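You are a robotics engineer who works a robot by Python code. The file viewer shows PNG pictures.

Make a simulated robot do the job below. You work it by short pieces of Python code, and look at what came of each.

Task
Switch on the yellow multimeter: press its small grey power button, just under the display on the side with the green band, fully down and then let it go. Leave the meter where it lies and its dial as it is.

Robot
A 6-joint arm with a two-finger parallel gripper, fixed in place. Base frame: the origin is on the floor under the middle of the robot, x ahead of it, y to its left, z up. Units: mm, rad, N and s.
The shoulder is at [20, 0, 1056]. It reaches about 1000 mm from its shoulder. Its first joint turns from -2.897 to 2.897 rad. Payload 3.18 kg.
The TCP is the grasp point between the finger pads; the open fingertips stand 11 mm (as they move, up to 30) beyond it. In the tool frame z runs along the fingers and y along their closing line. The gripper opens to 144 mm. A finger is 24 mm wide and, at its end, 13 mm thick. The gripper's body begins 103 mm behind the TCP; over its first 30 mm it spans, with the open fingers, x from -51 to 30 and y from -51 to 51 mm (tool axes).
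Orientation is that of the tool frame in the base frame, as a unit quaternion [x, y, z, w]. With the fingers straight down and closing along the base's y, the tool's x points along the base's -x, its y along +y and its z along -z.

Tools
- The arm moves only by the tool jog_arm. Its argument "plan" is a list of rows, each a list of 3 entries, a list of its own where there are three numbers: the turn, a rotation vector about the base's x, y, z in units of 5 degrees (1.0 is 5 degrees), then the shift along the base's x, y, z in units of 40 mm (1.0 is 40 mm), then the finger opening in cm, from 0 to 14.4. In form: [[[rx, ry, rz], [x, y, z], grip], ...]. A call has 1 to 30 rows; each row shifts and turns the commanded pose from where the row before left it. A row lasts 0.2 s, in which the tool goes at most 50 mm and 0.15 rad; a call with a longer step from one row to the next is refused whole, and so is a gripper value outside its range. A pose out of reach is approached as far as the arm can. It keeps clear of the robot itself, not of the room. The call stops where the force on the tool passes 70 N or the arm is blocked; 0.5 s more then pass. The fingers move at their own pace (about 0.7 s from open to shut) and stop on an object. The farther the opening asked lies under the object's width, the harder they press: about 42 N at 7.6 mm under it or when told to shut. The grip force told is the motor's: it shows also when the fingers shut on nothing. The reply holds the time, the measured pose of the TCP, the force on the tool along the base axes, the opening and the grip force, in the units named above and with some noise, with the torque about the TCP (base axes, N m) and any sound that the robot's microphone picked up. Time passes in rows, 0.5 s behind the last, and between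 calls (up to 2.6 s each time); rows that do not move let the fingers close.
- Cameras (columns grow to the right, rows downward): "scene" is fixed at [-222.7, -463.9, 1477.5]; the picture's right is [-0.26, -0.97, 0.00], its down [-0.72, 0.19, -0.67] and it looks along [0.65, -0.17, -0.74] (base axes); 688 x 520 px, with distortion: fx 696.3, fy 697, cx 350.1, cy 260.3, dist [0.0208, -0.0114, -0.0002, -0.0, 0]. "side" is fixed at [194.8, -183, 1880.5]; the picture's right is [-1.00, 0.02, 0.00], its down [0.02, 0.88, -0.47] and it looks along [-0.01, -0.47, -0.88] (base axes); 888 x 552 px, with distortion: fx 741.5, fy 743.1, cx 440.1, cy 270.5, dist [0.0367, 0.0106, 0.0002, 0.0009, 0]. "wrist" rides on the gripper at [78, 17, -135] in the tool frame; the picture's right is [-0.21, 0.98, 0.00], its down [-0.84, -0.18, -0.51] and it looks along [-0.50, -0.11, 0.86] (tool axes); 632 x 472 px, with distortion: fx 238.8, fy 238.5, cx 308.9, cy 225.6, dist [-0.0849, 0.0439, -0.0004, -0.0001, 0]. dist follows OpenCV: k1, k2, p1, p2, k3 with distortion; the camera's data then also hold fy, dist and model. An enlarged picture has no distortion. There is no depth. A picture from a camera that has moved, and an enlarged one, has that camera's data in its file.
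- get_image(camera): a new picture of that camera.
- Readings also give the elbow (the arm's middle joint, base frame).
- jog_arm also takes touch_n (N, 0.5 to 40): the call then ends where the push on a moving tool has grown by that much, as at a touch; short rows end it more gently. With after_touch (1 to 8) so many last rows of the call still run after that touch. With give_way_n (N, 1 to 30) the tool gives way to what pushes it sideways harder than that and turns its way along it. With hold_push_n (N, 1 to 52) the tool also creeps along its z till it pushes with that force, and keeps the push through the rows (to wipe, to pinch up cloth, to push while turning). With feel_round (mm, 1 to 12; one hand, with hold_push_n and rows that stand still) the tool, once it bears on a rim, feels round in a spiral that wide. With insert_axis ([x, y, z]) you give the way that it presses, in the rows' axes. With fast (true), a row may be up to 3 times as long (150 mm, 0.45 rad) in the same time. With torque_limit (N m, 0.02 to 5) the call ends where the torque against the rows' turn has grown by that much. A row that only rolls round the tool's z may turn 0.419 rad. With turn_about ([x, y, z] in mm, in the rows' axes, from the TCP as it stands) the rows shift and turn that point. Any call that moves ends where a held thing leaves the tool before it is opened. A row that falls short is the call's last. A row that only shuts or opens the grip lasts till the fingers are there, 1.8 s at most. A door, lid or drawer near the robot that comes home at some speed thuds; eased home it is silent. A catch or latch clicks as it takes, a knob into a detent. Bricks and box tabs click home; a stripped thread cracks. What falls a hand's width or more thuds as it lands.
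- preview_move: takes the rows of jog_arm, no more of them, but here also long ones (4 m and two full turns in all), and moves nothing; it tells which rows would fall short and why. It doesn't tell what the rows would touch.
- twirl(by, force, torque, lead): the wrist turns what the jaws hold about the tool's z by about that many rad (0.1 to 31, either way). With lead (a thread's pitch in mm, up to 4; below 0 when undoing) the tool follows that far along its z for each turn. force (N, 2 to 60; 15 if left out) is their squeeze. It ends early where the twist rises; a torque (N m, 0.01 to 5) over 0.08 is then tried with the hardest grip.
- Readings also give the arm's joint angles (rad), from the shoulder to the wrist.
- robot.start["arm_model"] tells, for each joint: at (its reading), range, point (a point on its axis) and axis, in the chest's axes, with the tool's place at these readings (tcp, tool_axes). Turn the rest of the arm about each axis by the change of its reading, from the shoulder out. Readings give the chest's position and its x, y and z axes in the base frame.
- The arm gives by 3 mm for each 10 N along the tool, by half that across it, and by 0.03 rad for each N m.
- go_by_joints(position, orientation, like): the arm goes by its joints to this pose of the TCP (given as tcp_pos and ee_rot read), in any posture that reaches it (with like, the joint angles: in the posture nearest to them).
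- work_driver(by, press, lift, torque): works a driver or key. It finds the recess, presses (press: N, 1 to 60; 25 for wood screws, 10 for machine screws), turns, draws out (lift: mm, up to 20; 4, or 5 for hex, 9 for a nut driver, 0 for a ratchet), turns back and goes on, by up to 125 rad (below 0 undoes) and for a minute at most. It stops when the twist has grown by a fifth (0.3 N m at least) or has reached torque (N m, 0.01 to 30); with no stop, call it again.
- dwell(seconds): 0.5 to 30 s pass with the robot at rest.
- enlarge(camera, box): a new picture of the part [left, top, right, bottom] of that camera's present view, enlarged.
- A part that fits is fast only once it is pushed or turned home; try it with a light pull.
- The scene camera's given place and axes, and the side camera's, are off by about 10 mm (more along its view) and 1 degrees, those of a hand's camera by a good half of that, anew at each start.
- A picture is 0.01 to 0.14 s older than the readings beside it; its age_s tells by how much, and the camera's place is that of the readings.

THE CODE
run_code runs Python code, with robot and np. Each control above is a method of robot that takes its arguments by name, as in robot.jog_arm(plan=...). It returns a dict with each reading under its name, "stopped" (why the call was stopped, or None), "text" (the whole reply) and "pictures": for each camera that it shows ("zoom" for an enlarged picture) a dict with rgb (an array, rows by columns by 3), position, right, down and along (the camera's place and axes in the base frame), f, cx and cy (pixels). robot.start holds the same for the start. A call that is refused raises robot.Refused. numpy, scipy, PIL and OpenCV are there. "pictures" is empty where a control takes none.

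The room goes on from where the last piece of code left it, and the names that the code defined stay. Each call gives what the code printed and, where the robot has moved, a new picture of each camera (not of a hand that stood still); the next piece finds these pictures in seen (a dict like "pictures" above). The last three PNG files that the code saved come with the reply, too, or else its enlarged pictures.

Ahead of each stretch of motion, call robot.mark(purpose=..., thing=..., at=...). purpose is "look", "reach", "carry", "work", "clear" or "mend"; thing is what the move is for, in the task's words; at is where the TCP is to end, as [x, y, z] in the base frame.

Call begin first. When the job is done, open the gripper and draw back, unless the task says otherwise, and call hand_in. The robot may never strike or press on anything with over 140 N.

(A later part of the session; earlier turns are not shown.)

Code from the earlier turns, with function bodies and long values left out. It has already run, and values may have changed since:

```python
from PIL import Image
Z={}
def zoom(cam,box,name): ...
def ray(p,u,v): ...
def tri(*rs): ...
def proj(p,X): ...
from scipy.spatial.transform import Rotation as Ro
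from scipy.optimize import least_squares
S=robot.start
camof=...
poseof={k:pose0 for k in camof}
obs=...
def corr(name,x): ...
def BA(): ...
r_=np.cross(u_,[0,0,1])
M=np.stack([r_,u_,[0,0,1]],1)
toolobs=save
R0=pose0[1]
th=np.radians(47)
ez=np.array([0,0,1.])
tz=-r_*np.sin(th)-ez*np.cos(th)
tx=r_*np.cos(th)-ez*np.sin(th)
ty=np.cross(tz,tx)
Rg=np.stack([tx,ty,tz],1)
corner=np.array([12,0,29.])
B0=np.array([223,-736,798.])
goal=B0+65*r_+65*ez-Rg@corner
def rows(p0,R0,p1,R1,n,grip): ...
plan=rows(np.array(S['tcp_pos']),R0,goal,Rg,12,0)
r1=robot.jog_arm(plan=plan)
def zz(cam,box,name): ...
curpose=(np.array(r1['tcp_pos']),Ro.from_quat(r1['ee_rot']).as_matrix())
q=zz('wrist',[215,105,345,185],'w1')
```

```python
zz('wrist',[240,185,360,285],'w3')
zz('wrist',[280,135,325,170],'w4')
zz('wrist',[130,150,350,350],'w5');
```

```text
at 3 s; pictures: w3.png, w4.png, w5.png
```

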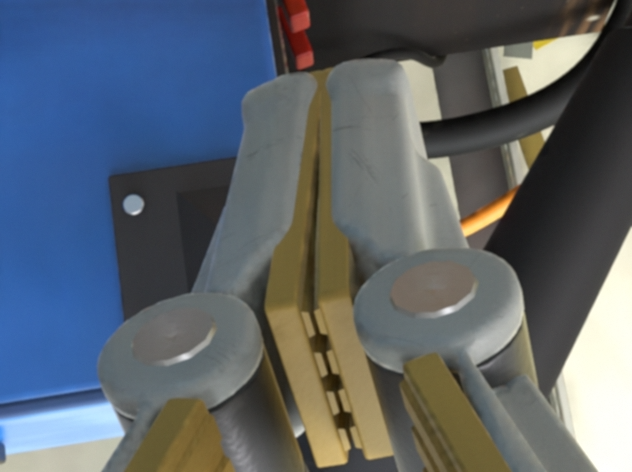

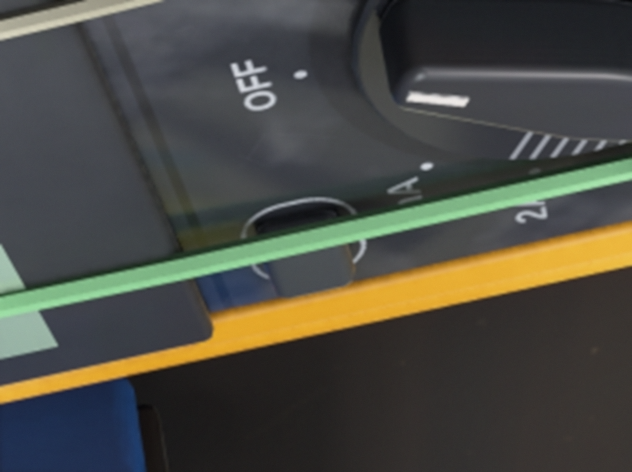

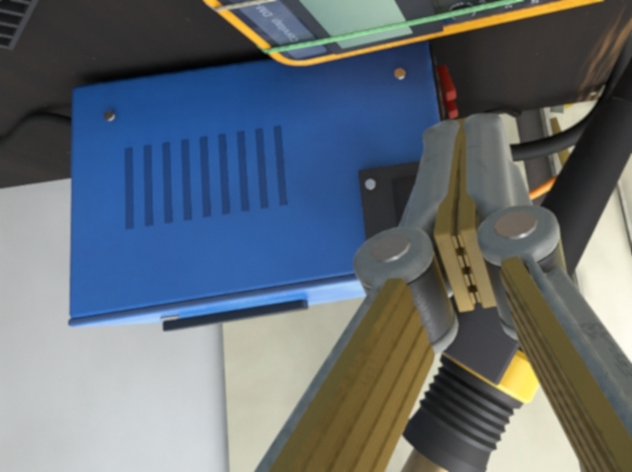

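```python
for k,o in dict(lcdBR=('w1',224,158),lcdTR=('w1',36,203),lcdTL=('w1',171,356),lcdBL=('w4',57,347),hFE=('w1',371,134),offdot=('w4',301,74),mAdot=('w4',427,166),dialmark=('w4',437,99),screwlow=('w1',291,409),screwb=('w3',134,205)).items(): obs[k].append(o)
obs['screwfar']=[('f',645,422),('g',574,98),('i',54,45),('w5',109,116)]
for n in ('w1','w2','w3','w4','w5'): print(Z[n]['position'],Z[n]['along'])
for n in ('h','l','r'): print(Z[n]['position'],Z[n]['along'])
# tool points with parameters g: zt, xt, xk, yk, zk, zopen, yopen
G0=np.array([29,11.5,13.5,16,-20,11,72.]);Gs=np.array([1.5,.7,2,5,10,1.5,1.])
tobs=[(n,u,v,(lambda T:(lambda g:[np.sign(T[0])*g[1],np.sign(T[1])*g[6],g[5]]))(T)) for n,u,v,T in toolobs]
tobs+=[('w2',283,170,lambda g:[g[1],0,g[0]]),('s1',478,190,lambda g:[-g[1],0,g[0]]),
('s1',691,280,lambda g:[-g[2],g[3],g[4]]),('s1',803,131,lambda g:[-g[2],-g[3],g[4]]),
('w3',433,288,lambda g:[g[2],g[3],g[4]]),('w3',174,335,lambda g:[g[2],-g[3],g[4]])]
def BA():
    keys=list(obs);ng=len(G0)
    X0=[tri(*[ray(Z[n],u,v) for n,u,v in obs[k]])[0] for k in keys]
    def res(x):
        r=[]
        for i,(st,sr) in enumerate(((9,.012),(9,.012),(5,.007))):
            r+=list(x[6*i:6*i+3]/st)+list(x[6*i+3:6*i+6]/sr)
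        g=x[-ng:];r+=list((g-G0)/Gs)
        C={n:corr(n,x) for n in camof}
        for j,k in enumerate(keys):
            X=x[18+3*j:21+3*j]
            for n,u,v in obs[k]:
                o,d=ray(C[n],u,v);r+=list(np.cross(X-o,d)/(3 if k.startswith('hold') else .5))
        for n,u,v,T in tobs:
            X=poseof[n][0]+poseof[n][1]@np.array(T(g),float);o,d=ray(C[n],u,v);r+=list(np.cross(X-o,d)/.6)
        return np.array(r)
    s=least_squares(res,np.r_[np.zeros(18),np.ravel(X0),G0],loss='soft_l1',f_scale=2,x_scale='jac')
    return s.x[:18],{k:s.x[18+3*j:21+3*j] for j,k in enumerate(keys)},s.x[-ng:],s
xc,P,g,s=BA()
np.set_printoptions(suppress=True)
print(s.cost,xc.reshape(3,6).round(3),g.round(1)); print(s.fun[-3*len(tobs):].reshape(-1,3).round(1))
for k in P: print(k,P[k].round(1),((P[k]-P['btn'])@M).round(1))
cov=np.linalg.inv(s.jac.T@s.jac);print(np.sqrt(np.diag(cov))[18:21])
def onz(n,u,v,dz):
    o,d=ray(corr(n,xc),u,v);X=o+d*(P['btn'][2]+dz-o[2])/d[2];return ((X-P['btn'])@M).round(1)
print('btn corners',[onz('c',*p,0) for p in [(327,202),(394,220),(307,258),(378,275)]],[onz('e',*p,0) for p in [(420,228),(387,268),(482,260),(445,305)]],[onz('w4',*p,0) for p in [(281,298),(355,283),(268,262),(347,245)]])
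print('bezel',onz('c',472,208,-.5),onz('e',420,158,-.5),onz('w4',212,335,-.5))
for dz in (0,1,2,3): print('band',dz,onz('c',340,283,dz),onz('e',470,292,dz),onz('w4',305,240,dz))
print('tip',(curpose[0]+curpose[1]@[g[1],0,g[0]]-P['btn'])@M)
```

```text
[  43.7 -589.7  928.7] [ 0.724  -0.6512 -0.2272]
[  43.7 -589.7  928.7] [ 0.724  -0.6512 -0.2272]
[  43.7 -589.7  928.7] [ 0.724  -0.6512 -0.2272]
[  43.7 -589.7  928.7] [ 0.724  -0.6512 -0.2272]
[  43.7 -589.7  928.7] [ 0.724  -0.6512 -0.2272]
[  17.1 -393.8 1130.5] [ 0.4968 -0.106  -0.8614]
[  17.1 -393.8 1130.5] [ 0.4968 -0.106  -0.8614]
[  17.1 -393.8 1130.5] [ 0.4968 -0.106  -0.8614]
20.562573488351937 [[ 0.847  8.522 -4.758 -0.002  0.009 -0.003]
 [ 2.639  2.752  1.646  0.007 -0.004  0.002]
 [ 0.16   5.181 10.036  0.003 -0.001  0.012]] [ 25.1  12.1  12.9  13.5 -35.5  11.4  73.3]
[[ 0.3 -0.2  0.2]
 [-0.1  0.8  0.2]
 [-0.2 -0.3 -0.2]
 [-0.   0.8  0.3]
 [ 0.   0.3  0.1]
 [-0.6  0.2 -0.5]
 [-0.6 -0.1 -0.3]
 [-0.3 -0.5  0.4]
 [ 0.1  0.7 -0.4]
 [-0.3 -0.   0. ]
 [-0.2 -0.2  0.1]
 [-0.2 -0.3  0.5]
 [-0.2 -0.2  0.4]]
btn [ 222.5 -738.9  792.7] [0. 0. 0.]
offdot [ 204.  -720.   789.7] [26.1 -4.6 -3. ]
mAdot [ 223.5 -723.8  789.8] [  7.9 -12.8  -2.9]
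lcdBL [ 211.2 -762.5  792.1] [-4.5 25.8 -0.6]
lcdBR [ 161.3 -725.9  792.1] [57.3 25.1 -0.6]
lcdTR [ 140.6 -754.2  791.9] [57.7 60.1 -0.8]
lcdTL [ 190.8 -791.   791.8] [-4.6 60.9 -0.9]
dialmark [ 204.7 -706.8  799.5] [ 33.1 -15.8   6.8]
hFE [ 181.3 -708.8  789.6] [51.  -0.5 -3.1]
10Ajack [ 267.3 -680.9  790. ] [ -2.7 -73.3  -2.7]
wandtip [ 163.6 -788.5 1022.9] [ 19.1  74.6 230.2]
coin [ 309.  -872.9  901.5] [-148.3   58.7  108.8]
disc [ 232.9 -829.2  900.9] [-61.   67.4 108.2]
screwlow [ 235.7 -804.1  790. ] [-48.7  45.3  -2.7]
screwb [ 218.1 -819.2  851. ] [-43.1  67.9  58.3]
screwt [ 218.5 -819.5  887.5] [-43.6  67.8  94.8]
holdtop [ 196.5 -730.   948.1] [ 26.3   7.9 155.4]
holdlow [ 222.6 -717.2  909. ] [ 12.5 -17.7 116.3]
holdlow2 [ 210.9 -729.1  891.1] [15.1 -1.2 98.4]
screwfar [ 122.8 -917.8  790. ] [-23.1 203.6  -2.7]
[1.02675099 1.13975979 1.58789192]
btn corners [array([-4.6, -3.6,  0. ]), array([-4.8,  3.8,  0. ]), array([ 3.5, -3.8,  0. ]), array([3. , 3.9, 0. ])] [array([-4.7,  3.3, -0. ]), array([-4.8, -3.3, -0. ]), array([ 3.9,  4. , -0. ]), array([ 3.8, -3.4, -0. ])] [array([-4. ,  3.6,  0. ]), array([-4.3, -3.6,  0. ]), array([2.9, 3.5, 0. ]), array([ 2.7, -4. ,  0. ])]
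bezel [-9.8 11.3 -0.5] [-10.3  11.3  -0.5] [-8.8 11.4 -0.5]
band 0 [5.5 0.3 0. ] [ 5.2 -0.3 -0. ] [ 5.2 -0.5  0. ]
band 1 [6.2 0.4 1. ] [ 5.5 -0.7  1. ] [ 6.9 -0.7  1. ]
band 2 [7.  0.4 2. ] [ 5.9 -1.1  2. ] [ 8.6 -0.8  2. ]
band 3 [7.8 0.4 3. ] [ 6.2 -1.5  3. ] [10.3 -1.   3. ]
tip [69.43891162 -0.90995223 72.92254528]
at 3 s; pictures: none, as the robot has not moved
```

```python
corner=np.array([g[1],0,g[0]])
tip=curpose[0]+curpose[1]@corner
tgt=P['btn']+M@[-1.2,-4.5,7]
goal2=curpose[0]+tgt-tip
robot.mark(purpose='reach',thing='power button of the yellow multimeter',at=goal2.tolist())
r2=robot.jog_arm(plan=rows(curpose[0],Rg,goal2,Rg,8,0));print(goal2,r2['text'])
curpose=(np.array(r2['tcp_pos']),Ro.from_quat(r2['ee_rot']).as_matrix())
zz('wrist',[265,165,340,222],'w6')
zz('side',[395,257,455,297],'s2')
zz('side',[380,180,560,340],'s3')
print('tip',(curpose[0]+curpose[1]@corner-P['btn'])@M)
print(proj(corr('w6',xc),np.array([P['btn'],P['offdot'],P['mAdot'],curpose[0]+curpose[1]@corner])))
print(proj(corr('s2',xc),np.array([P['btn'],curpose[0]+curpose[1]@(corner*[-1,1,1]),curpose[0]+curpose[1]@[-g[2],g[3],g[4]]])))
```

```text
[ 218.03194874 -730.09281813  825.77745472] clock: 4.9
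tcp_pos: [218.9, -729.3, 825.9]
ee_rot: [0.281, 0.874, -0.122, 0.377]
force: [-0.3, 0.2, 0.3]
wrist_torque: [0.01, 0.01, 0.01]
finger_gap: 0.0
finger_force: 32.9
joint angles: [1.503, 1.031, 0.0, 1.351, 1.339, 0.614, -1.981]
elbow: [43.4, -357.0, 1228.0]
joints allow a turn about the tool's z of: [4.887, -1.047]
chest position: [0.5, 0.2, 1056.4]
chest axes: [[1.0, 0.0, 0.0], [0.0, 1.0, 0.0], [0.0, 0.0, 1.0]]
tip [-1.44446248 -5.64991811  7.12254528]
[[230.81995257 233.88793026]
 [205.59421385  61.05212575]
 [357.78374113 134.71691692]
 [311.14598141 304.55416088]]
[[394.19992621 268.12614384]
 [235.6570139  130.36868903]
 [464.40158664 237.12894244]]
at 5 s; pictures: scene, wrist, side, w6.png, s2.png, s3.png
```

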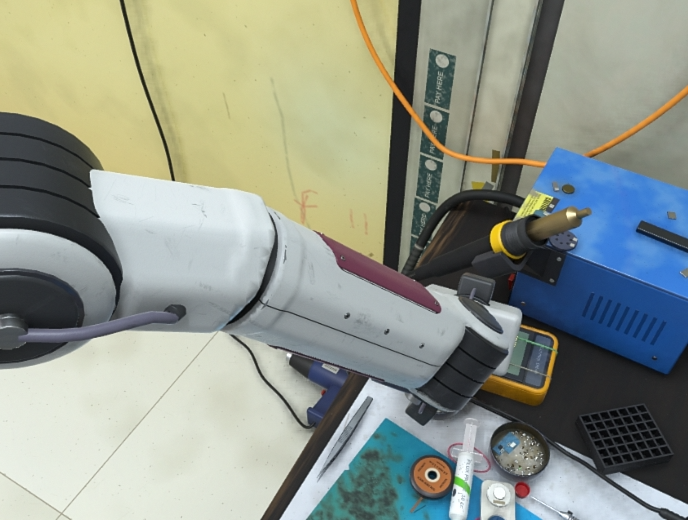

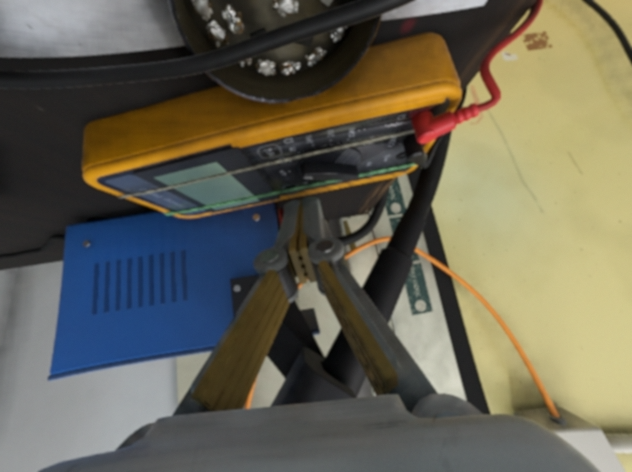

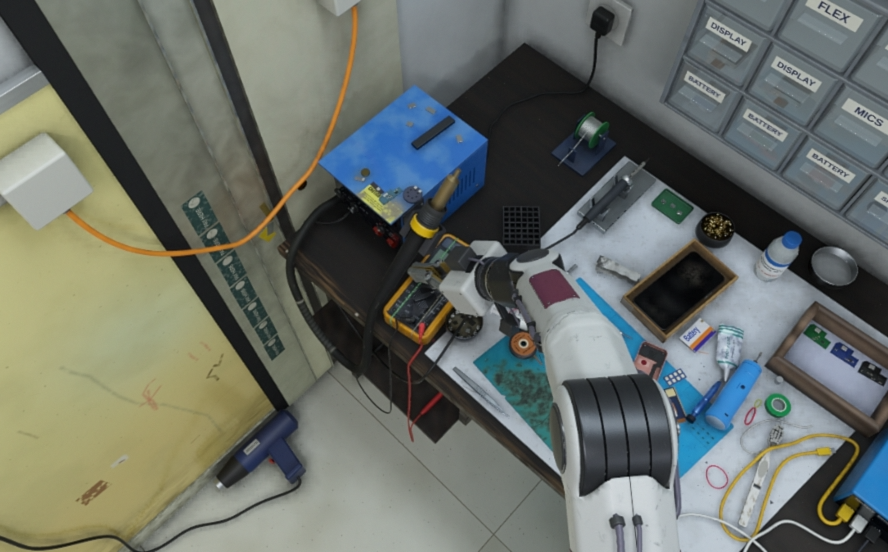

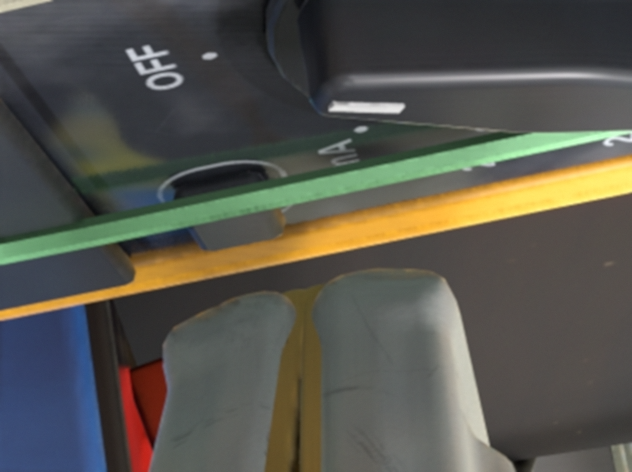

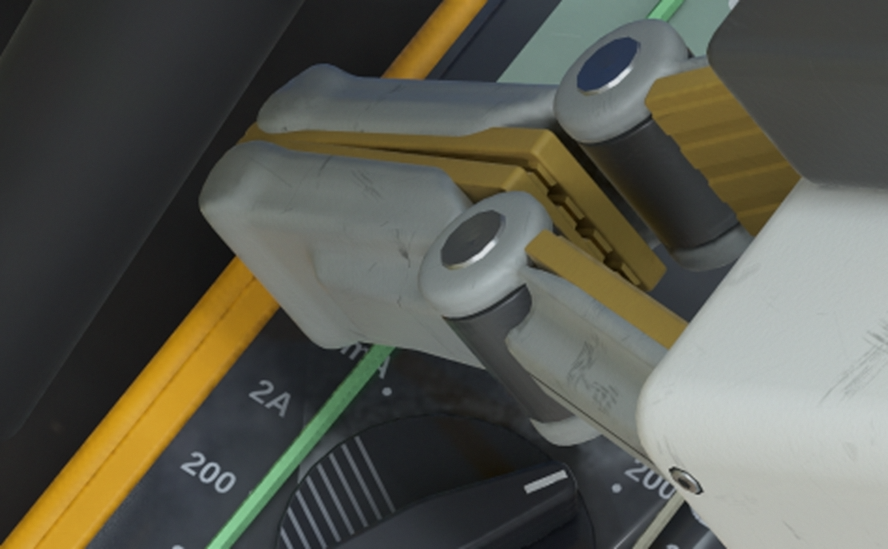

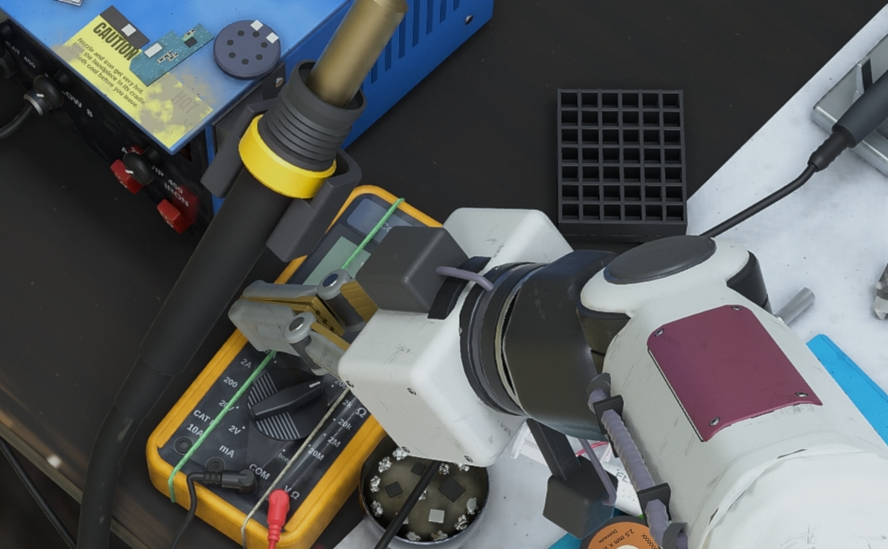

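```python
for k,o in dict(offdot=('w6',209,56),mAdot=('w6',361,129),dialmark=('w6',367,107)).items(): obs[k].append(o)
tobs+=[('w6',303,290,lambda g:[g[1],0,g[0]]),('s2',248,133,lambda g:[-g[1],0,g[0]]),
('s2',471,239,lambda g:[-g[2],g[3],g[4]]),('s2',609,65,lambda g:[-g[2],-g[3],g[4]])]
xc,P,g,s=BA()
print(s.cost,g.round(1),P['btn']); print(s.fun[-3*10:].reshape(-1,3).round(1))
corner=np.array([g[1],0,g[0]])
print('tip',(curpose[0]+curpose[1]@corner-P['btn'])@M)
print(Z['w6']['position'],curpose[0]+curpose[1]@[78,17,-135],Z['w1']['position'],poseof['w1'][0]+poseof['w1'][1]@[78,17,-135])
def onr(n,u,v,rr):
    o,d=ray(corr(n,xc),u,v);o=(o-P['btn'])@M;d=d@M;return (o+d*(rr-o[0])/d[0]).round(1)
for p in [(165,340),(175,326),(215,308),(255,293),(303,290),(365,270),(430,271),(447,283)]: print(p,onr('w6',*p,-.5))
print([onz('w6',*p,0) for p in [(205,250),(282,235)]],onz('w6',134,278,-.6))
```

```text
24.942500953451272 [ 25.   12.2  12.8  13.6 -35.8  10.8  73.3] [ 223.19913192 -739.38143721  792.38250281]
[[-0.6 -0.9  0.5]
 [-0.1  0.3 -0.1]
 [-0.4 -0.3  0.2]
 [-0.4 -0.5  0.3]
 [-0.3 -0.4  0.5]
 [-0.3 -0.3  0.5]
 [ 1.   1.4 -0.6]
 [ 0.1  1.1 -0.6]
 [-0.   0.1 -0.1]
 [ 0.1  0.3 -0.2]]
tip [-0.43258203 -5.64483065  7.50617917]
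[ 103.5 -627.3  861.3] [ 105.59041556 -626.94777717  861.71843877] [  43.7 -589.7  928.7] [  45.19041556 -589.54777717  927.51843877]
(165, 340) [-0.5  7.2  8.3]
(175, 326) [-0.5  6.1  7.3]
(215, 308) [-0.5  2.5  6.4]
(255, 293) [-0.5 -1.1  5.8]
(303, 290) [-0.5 -5.2  6.4]
(365, 270) [ -0.5 -10.7   5.8]
(430, 271) [ -0.5 -16.1   7. ]
(447, 283) [ -0.5 -17.3   8.3]
[array([-3.2,  3.1,  0. ]), array([-3.5, -3.7,  0. ])] [-7.9 10.8 -0.6]
at 5 s; pictures: none, as the robot has not moved
```

```python
hover=curpose[0].copy()
lat=M@[-.5,1.0,0]
steps=[lat/2+[0,0,-1.7]]*2+[np.array([0,0,-.6])]*16
robot.mark(purpose='work',thing='power button of the yellow multimeter',at=(hover+lat+[0,0,-9]).tolist())
r3=robot.jog_arm(plan=[[[0,0,0],(d/40).tolist(),0] for d in steps],touch_n=7);print(r3['text'])
curpose=(np.array(r3['tcp_pos']),Ro.from_quat(r3['ee_rot']).as_matrix())
print('tip',(curpose[0]+curpose[1]@corner-P['btn'])@M)
zz('wrist',[265,165,340,222],'w7')
zz('wrist',[150,140,340,240],'w8')
zz('side',[395,245,475,305],'s4');
```

```text
clock: 8.9
tcp_pos: [219.8, -731.3, 817.0]
ee_rot: [0.281, 0.873, -0.124, 0.378]
force: [-0.1, -0.7, 3.1]
wrist_torque: [-0.02, -0.02, 0.01]
finger_gap: 0.0
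finger_force: 33.0
joint angles: [1.503, 1.049, 0.0, 1.344, 1.353, 0.611, -1.998]
elbow: [47.5, -358.4, 1216.0]
joints allow a turn about the tool's z of: [4.887, -1.047]
chest position: [0.5, 0.2, 1056.4]
chest axes: [[1.0, 0.0, 0.0], [0.0, 1.0, 0.0], [0.0, 0.0, 1.0]]
heard: click
stopped in row 17: the force on the tool changed by as much as was asked; the commanded pose now lies on the row's line, as far along as the tool got
tip [-2.42253179 -4.45416918 -1.357875  ]
at 9 s; pictures: scene, wrist, side, w7.png, w8.png, s4.png
```

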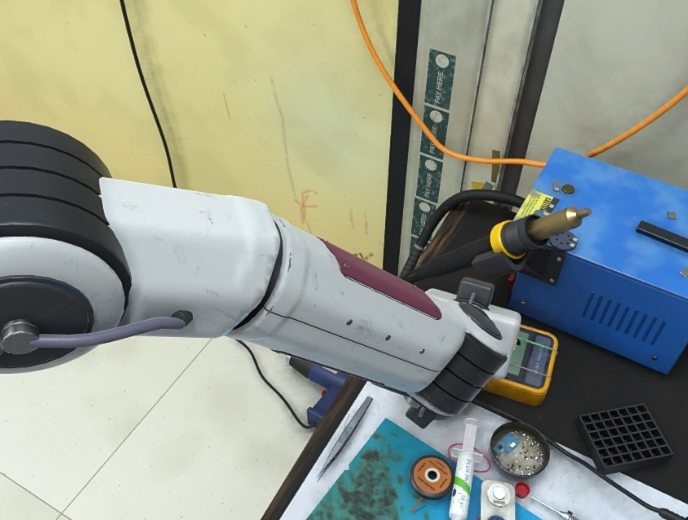

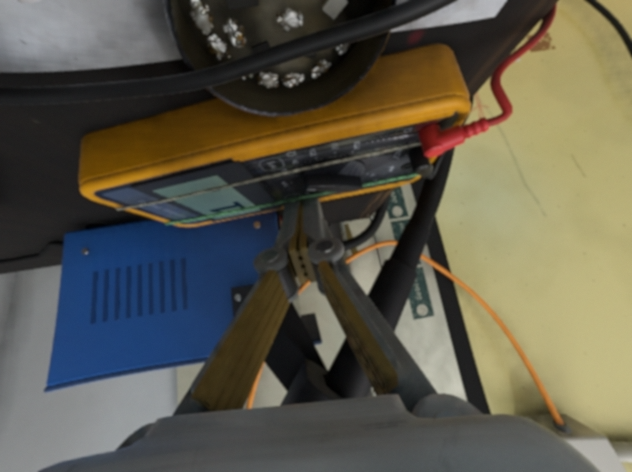

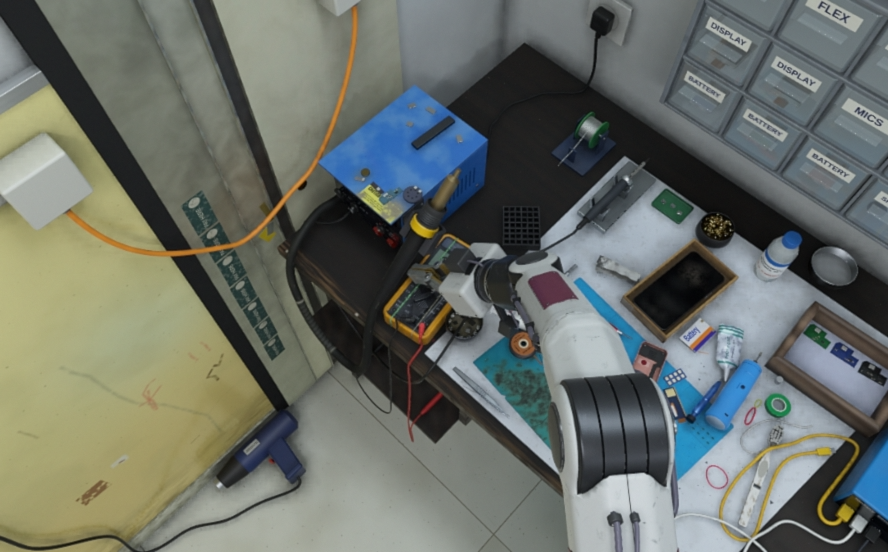

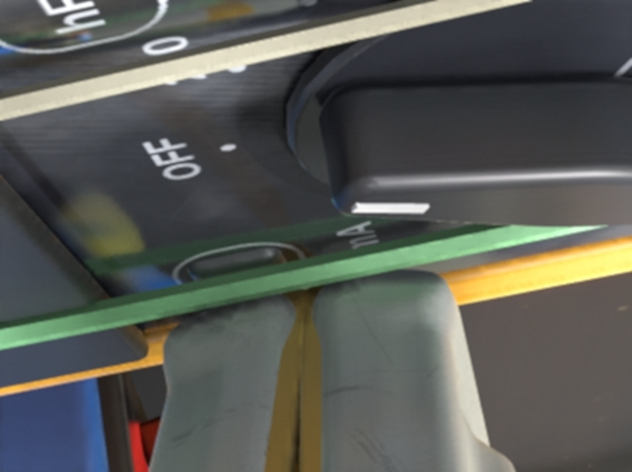

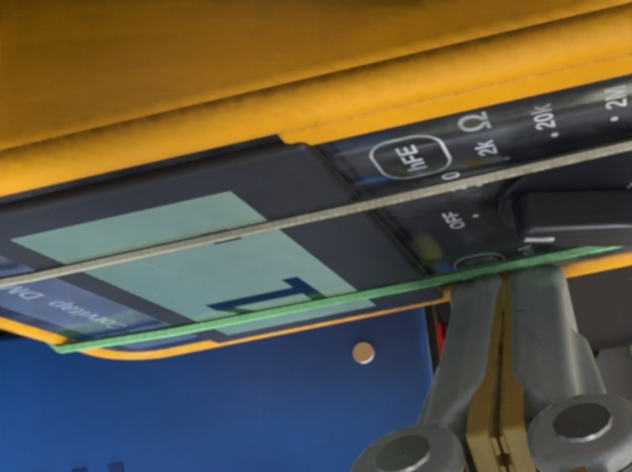

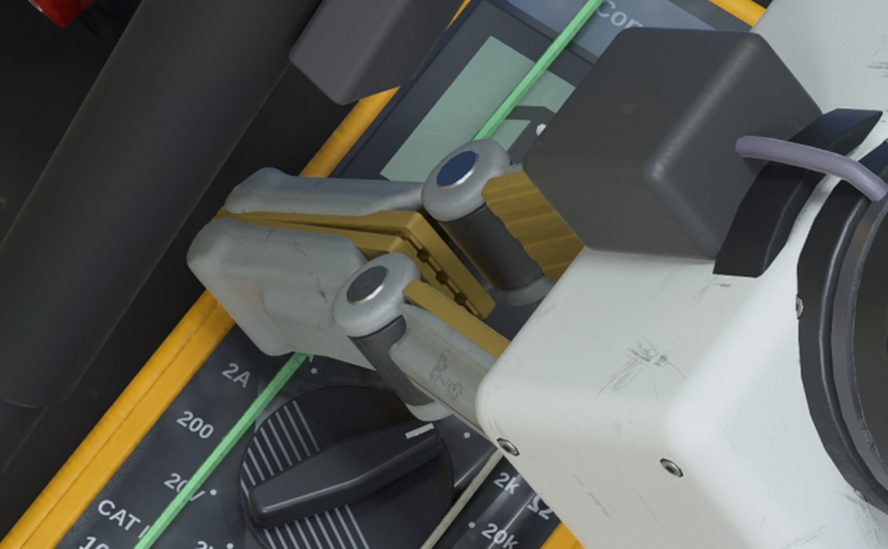

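```python
st=[(0,4,0),(3,8,0),(12,13,0),(20,18,0),(24,21,0),(24,21,14.4),(20,17,14.4),(13,11,14.4),(6,5,14.4),(2,2,14.4)]
end=curpose[0]+r_*sum(x[0] for x in st)+ez*sum(x[1] for x in st)
robot.mark(purpose='clear',thing='power button of the yellow multimeter',at=end.tolist())
r4=robot.jog_arm(plan=[[[0,0,0],((r_*a_+ez*b_)/40).tolist(),c_] for a_,b_,c_ in st]);print(r4['text'])
curpose=(np.array(r4['tcp_pos']),Ro.from_quat(r4['ee_rot']).as_matrix())
zz('side',[370,220,510,350],'s5')
zz('wrist',[200,60,380,190],'w9');
```

```text
clock: 11.3
tcp_pos: [117.8, -656.2, 936.8]
ee_rot: [0.279, 0.875, -0.122, 0.377]
force: [0.0, 0.7, -0.5]
wrist_torque: [0.01, -0.04, 0.01]
finger_gap: 144.0
finger_force: 0.1
joint angles: [1.679, 0.703, 0.0, 1.662, 1.227, 0.738, -2.007]
elbow: [-12.9, -279.7, 1332.9]
joints allow a turn about the tool's z of: [4.887, -0.873]
chest position: [0.5, 0.2, 1056.4]
chest axes: [[1.0, 0.0, 0.0], [0.0, 1.0, 0.0], [0.0, 0.0, 1.0]]
at 11 s; pictures: scene, wrist, side, s5.png, w9.png
```

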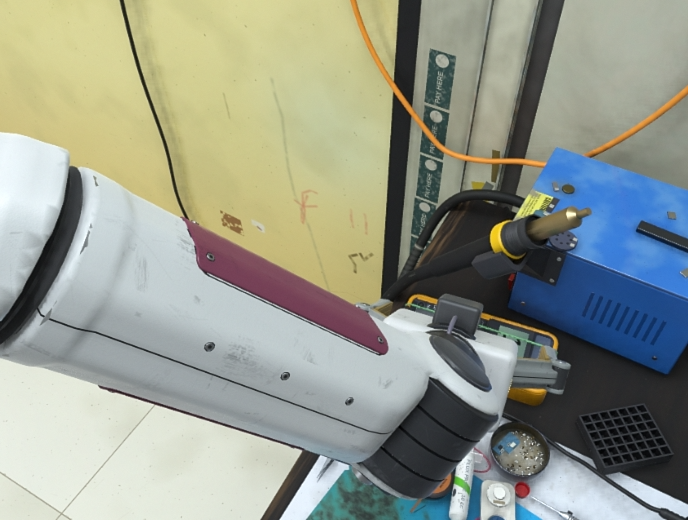

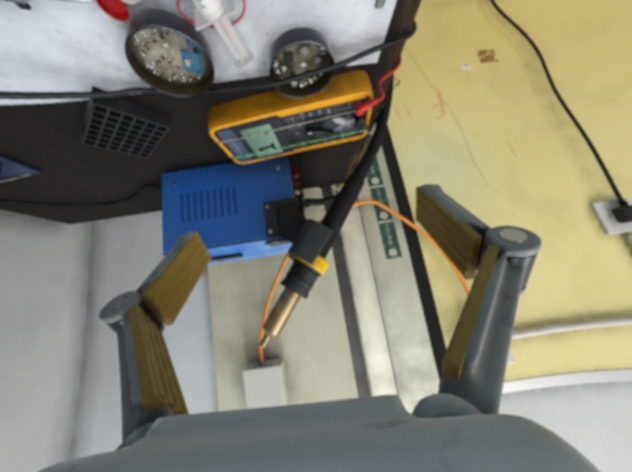

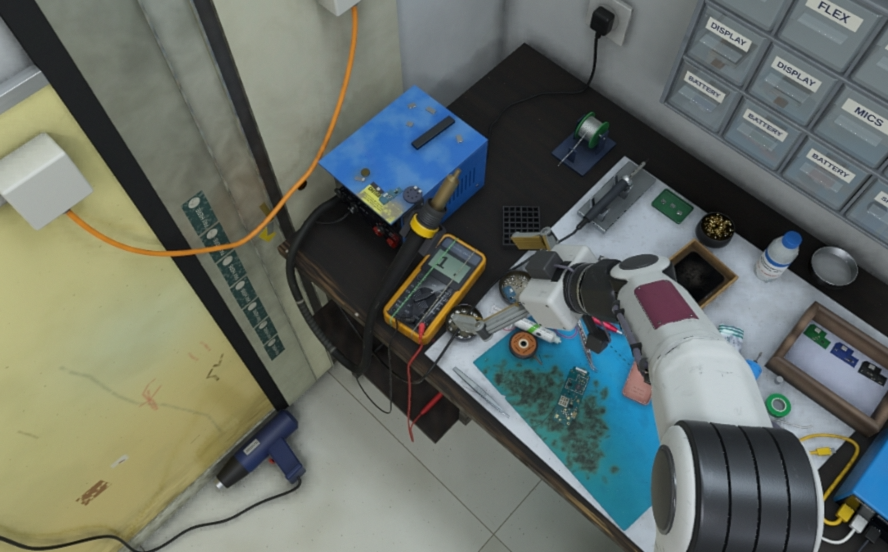

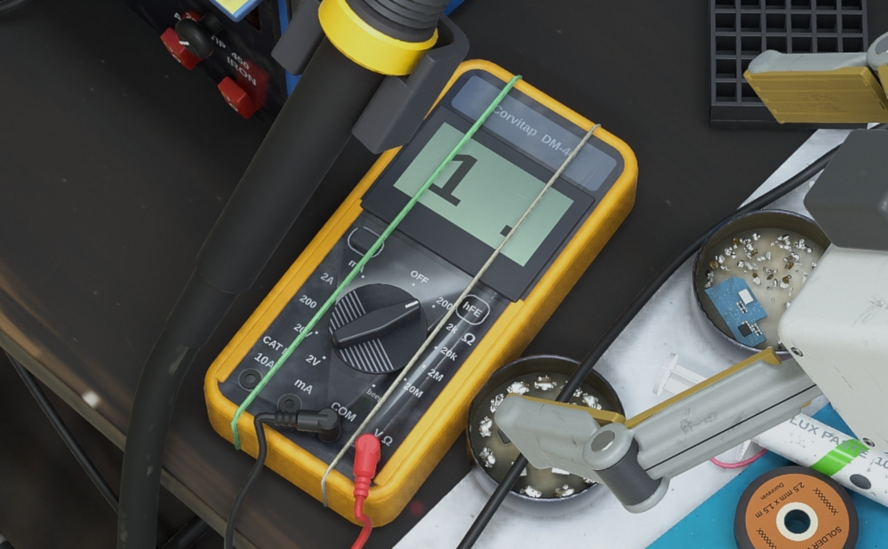

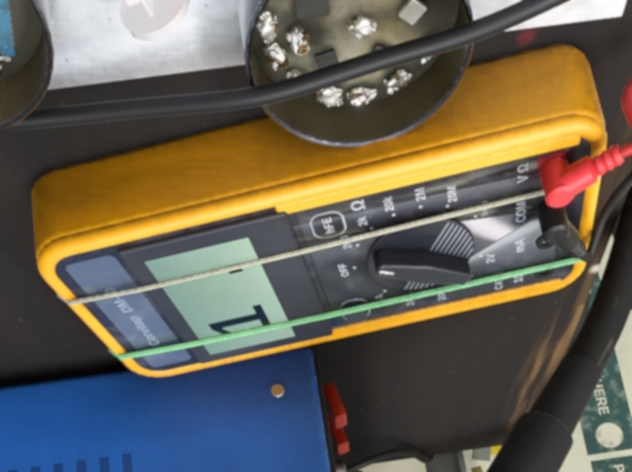

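Request:
hand_in()

```text
Handed in.
```

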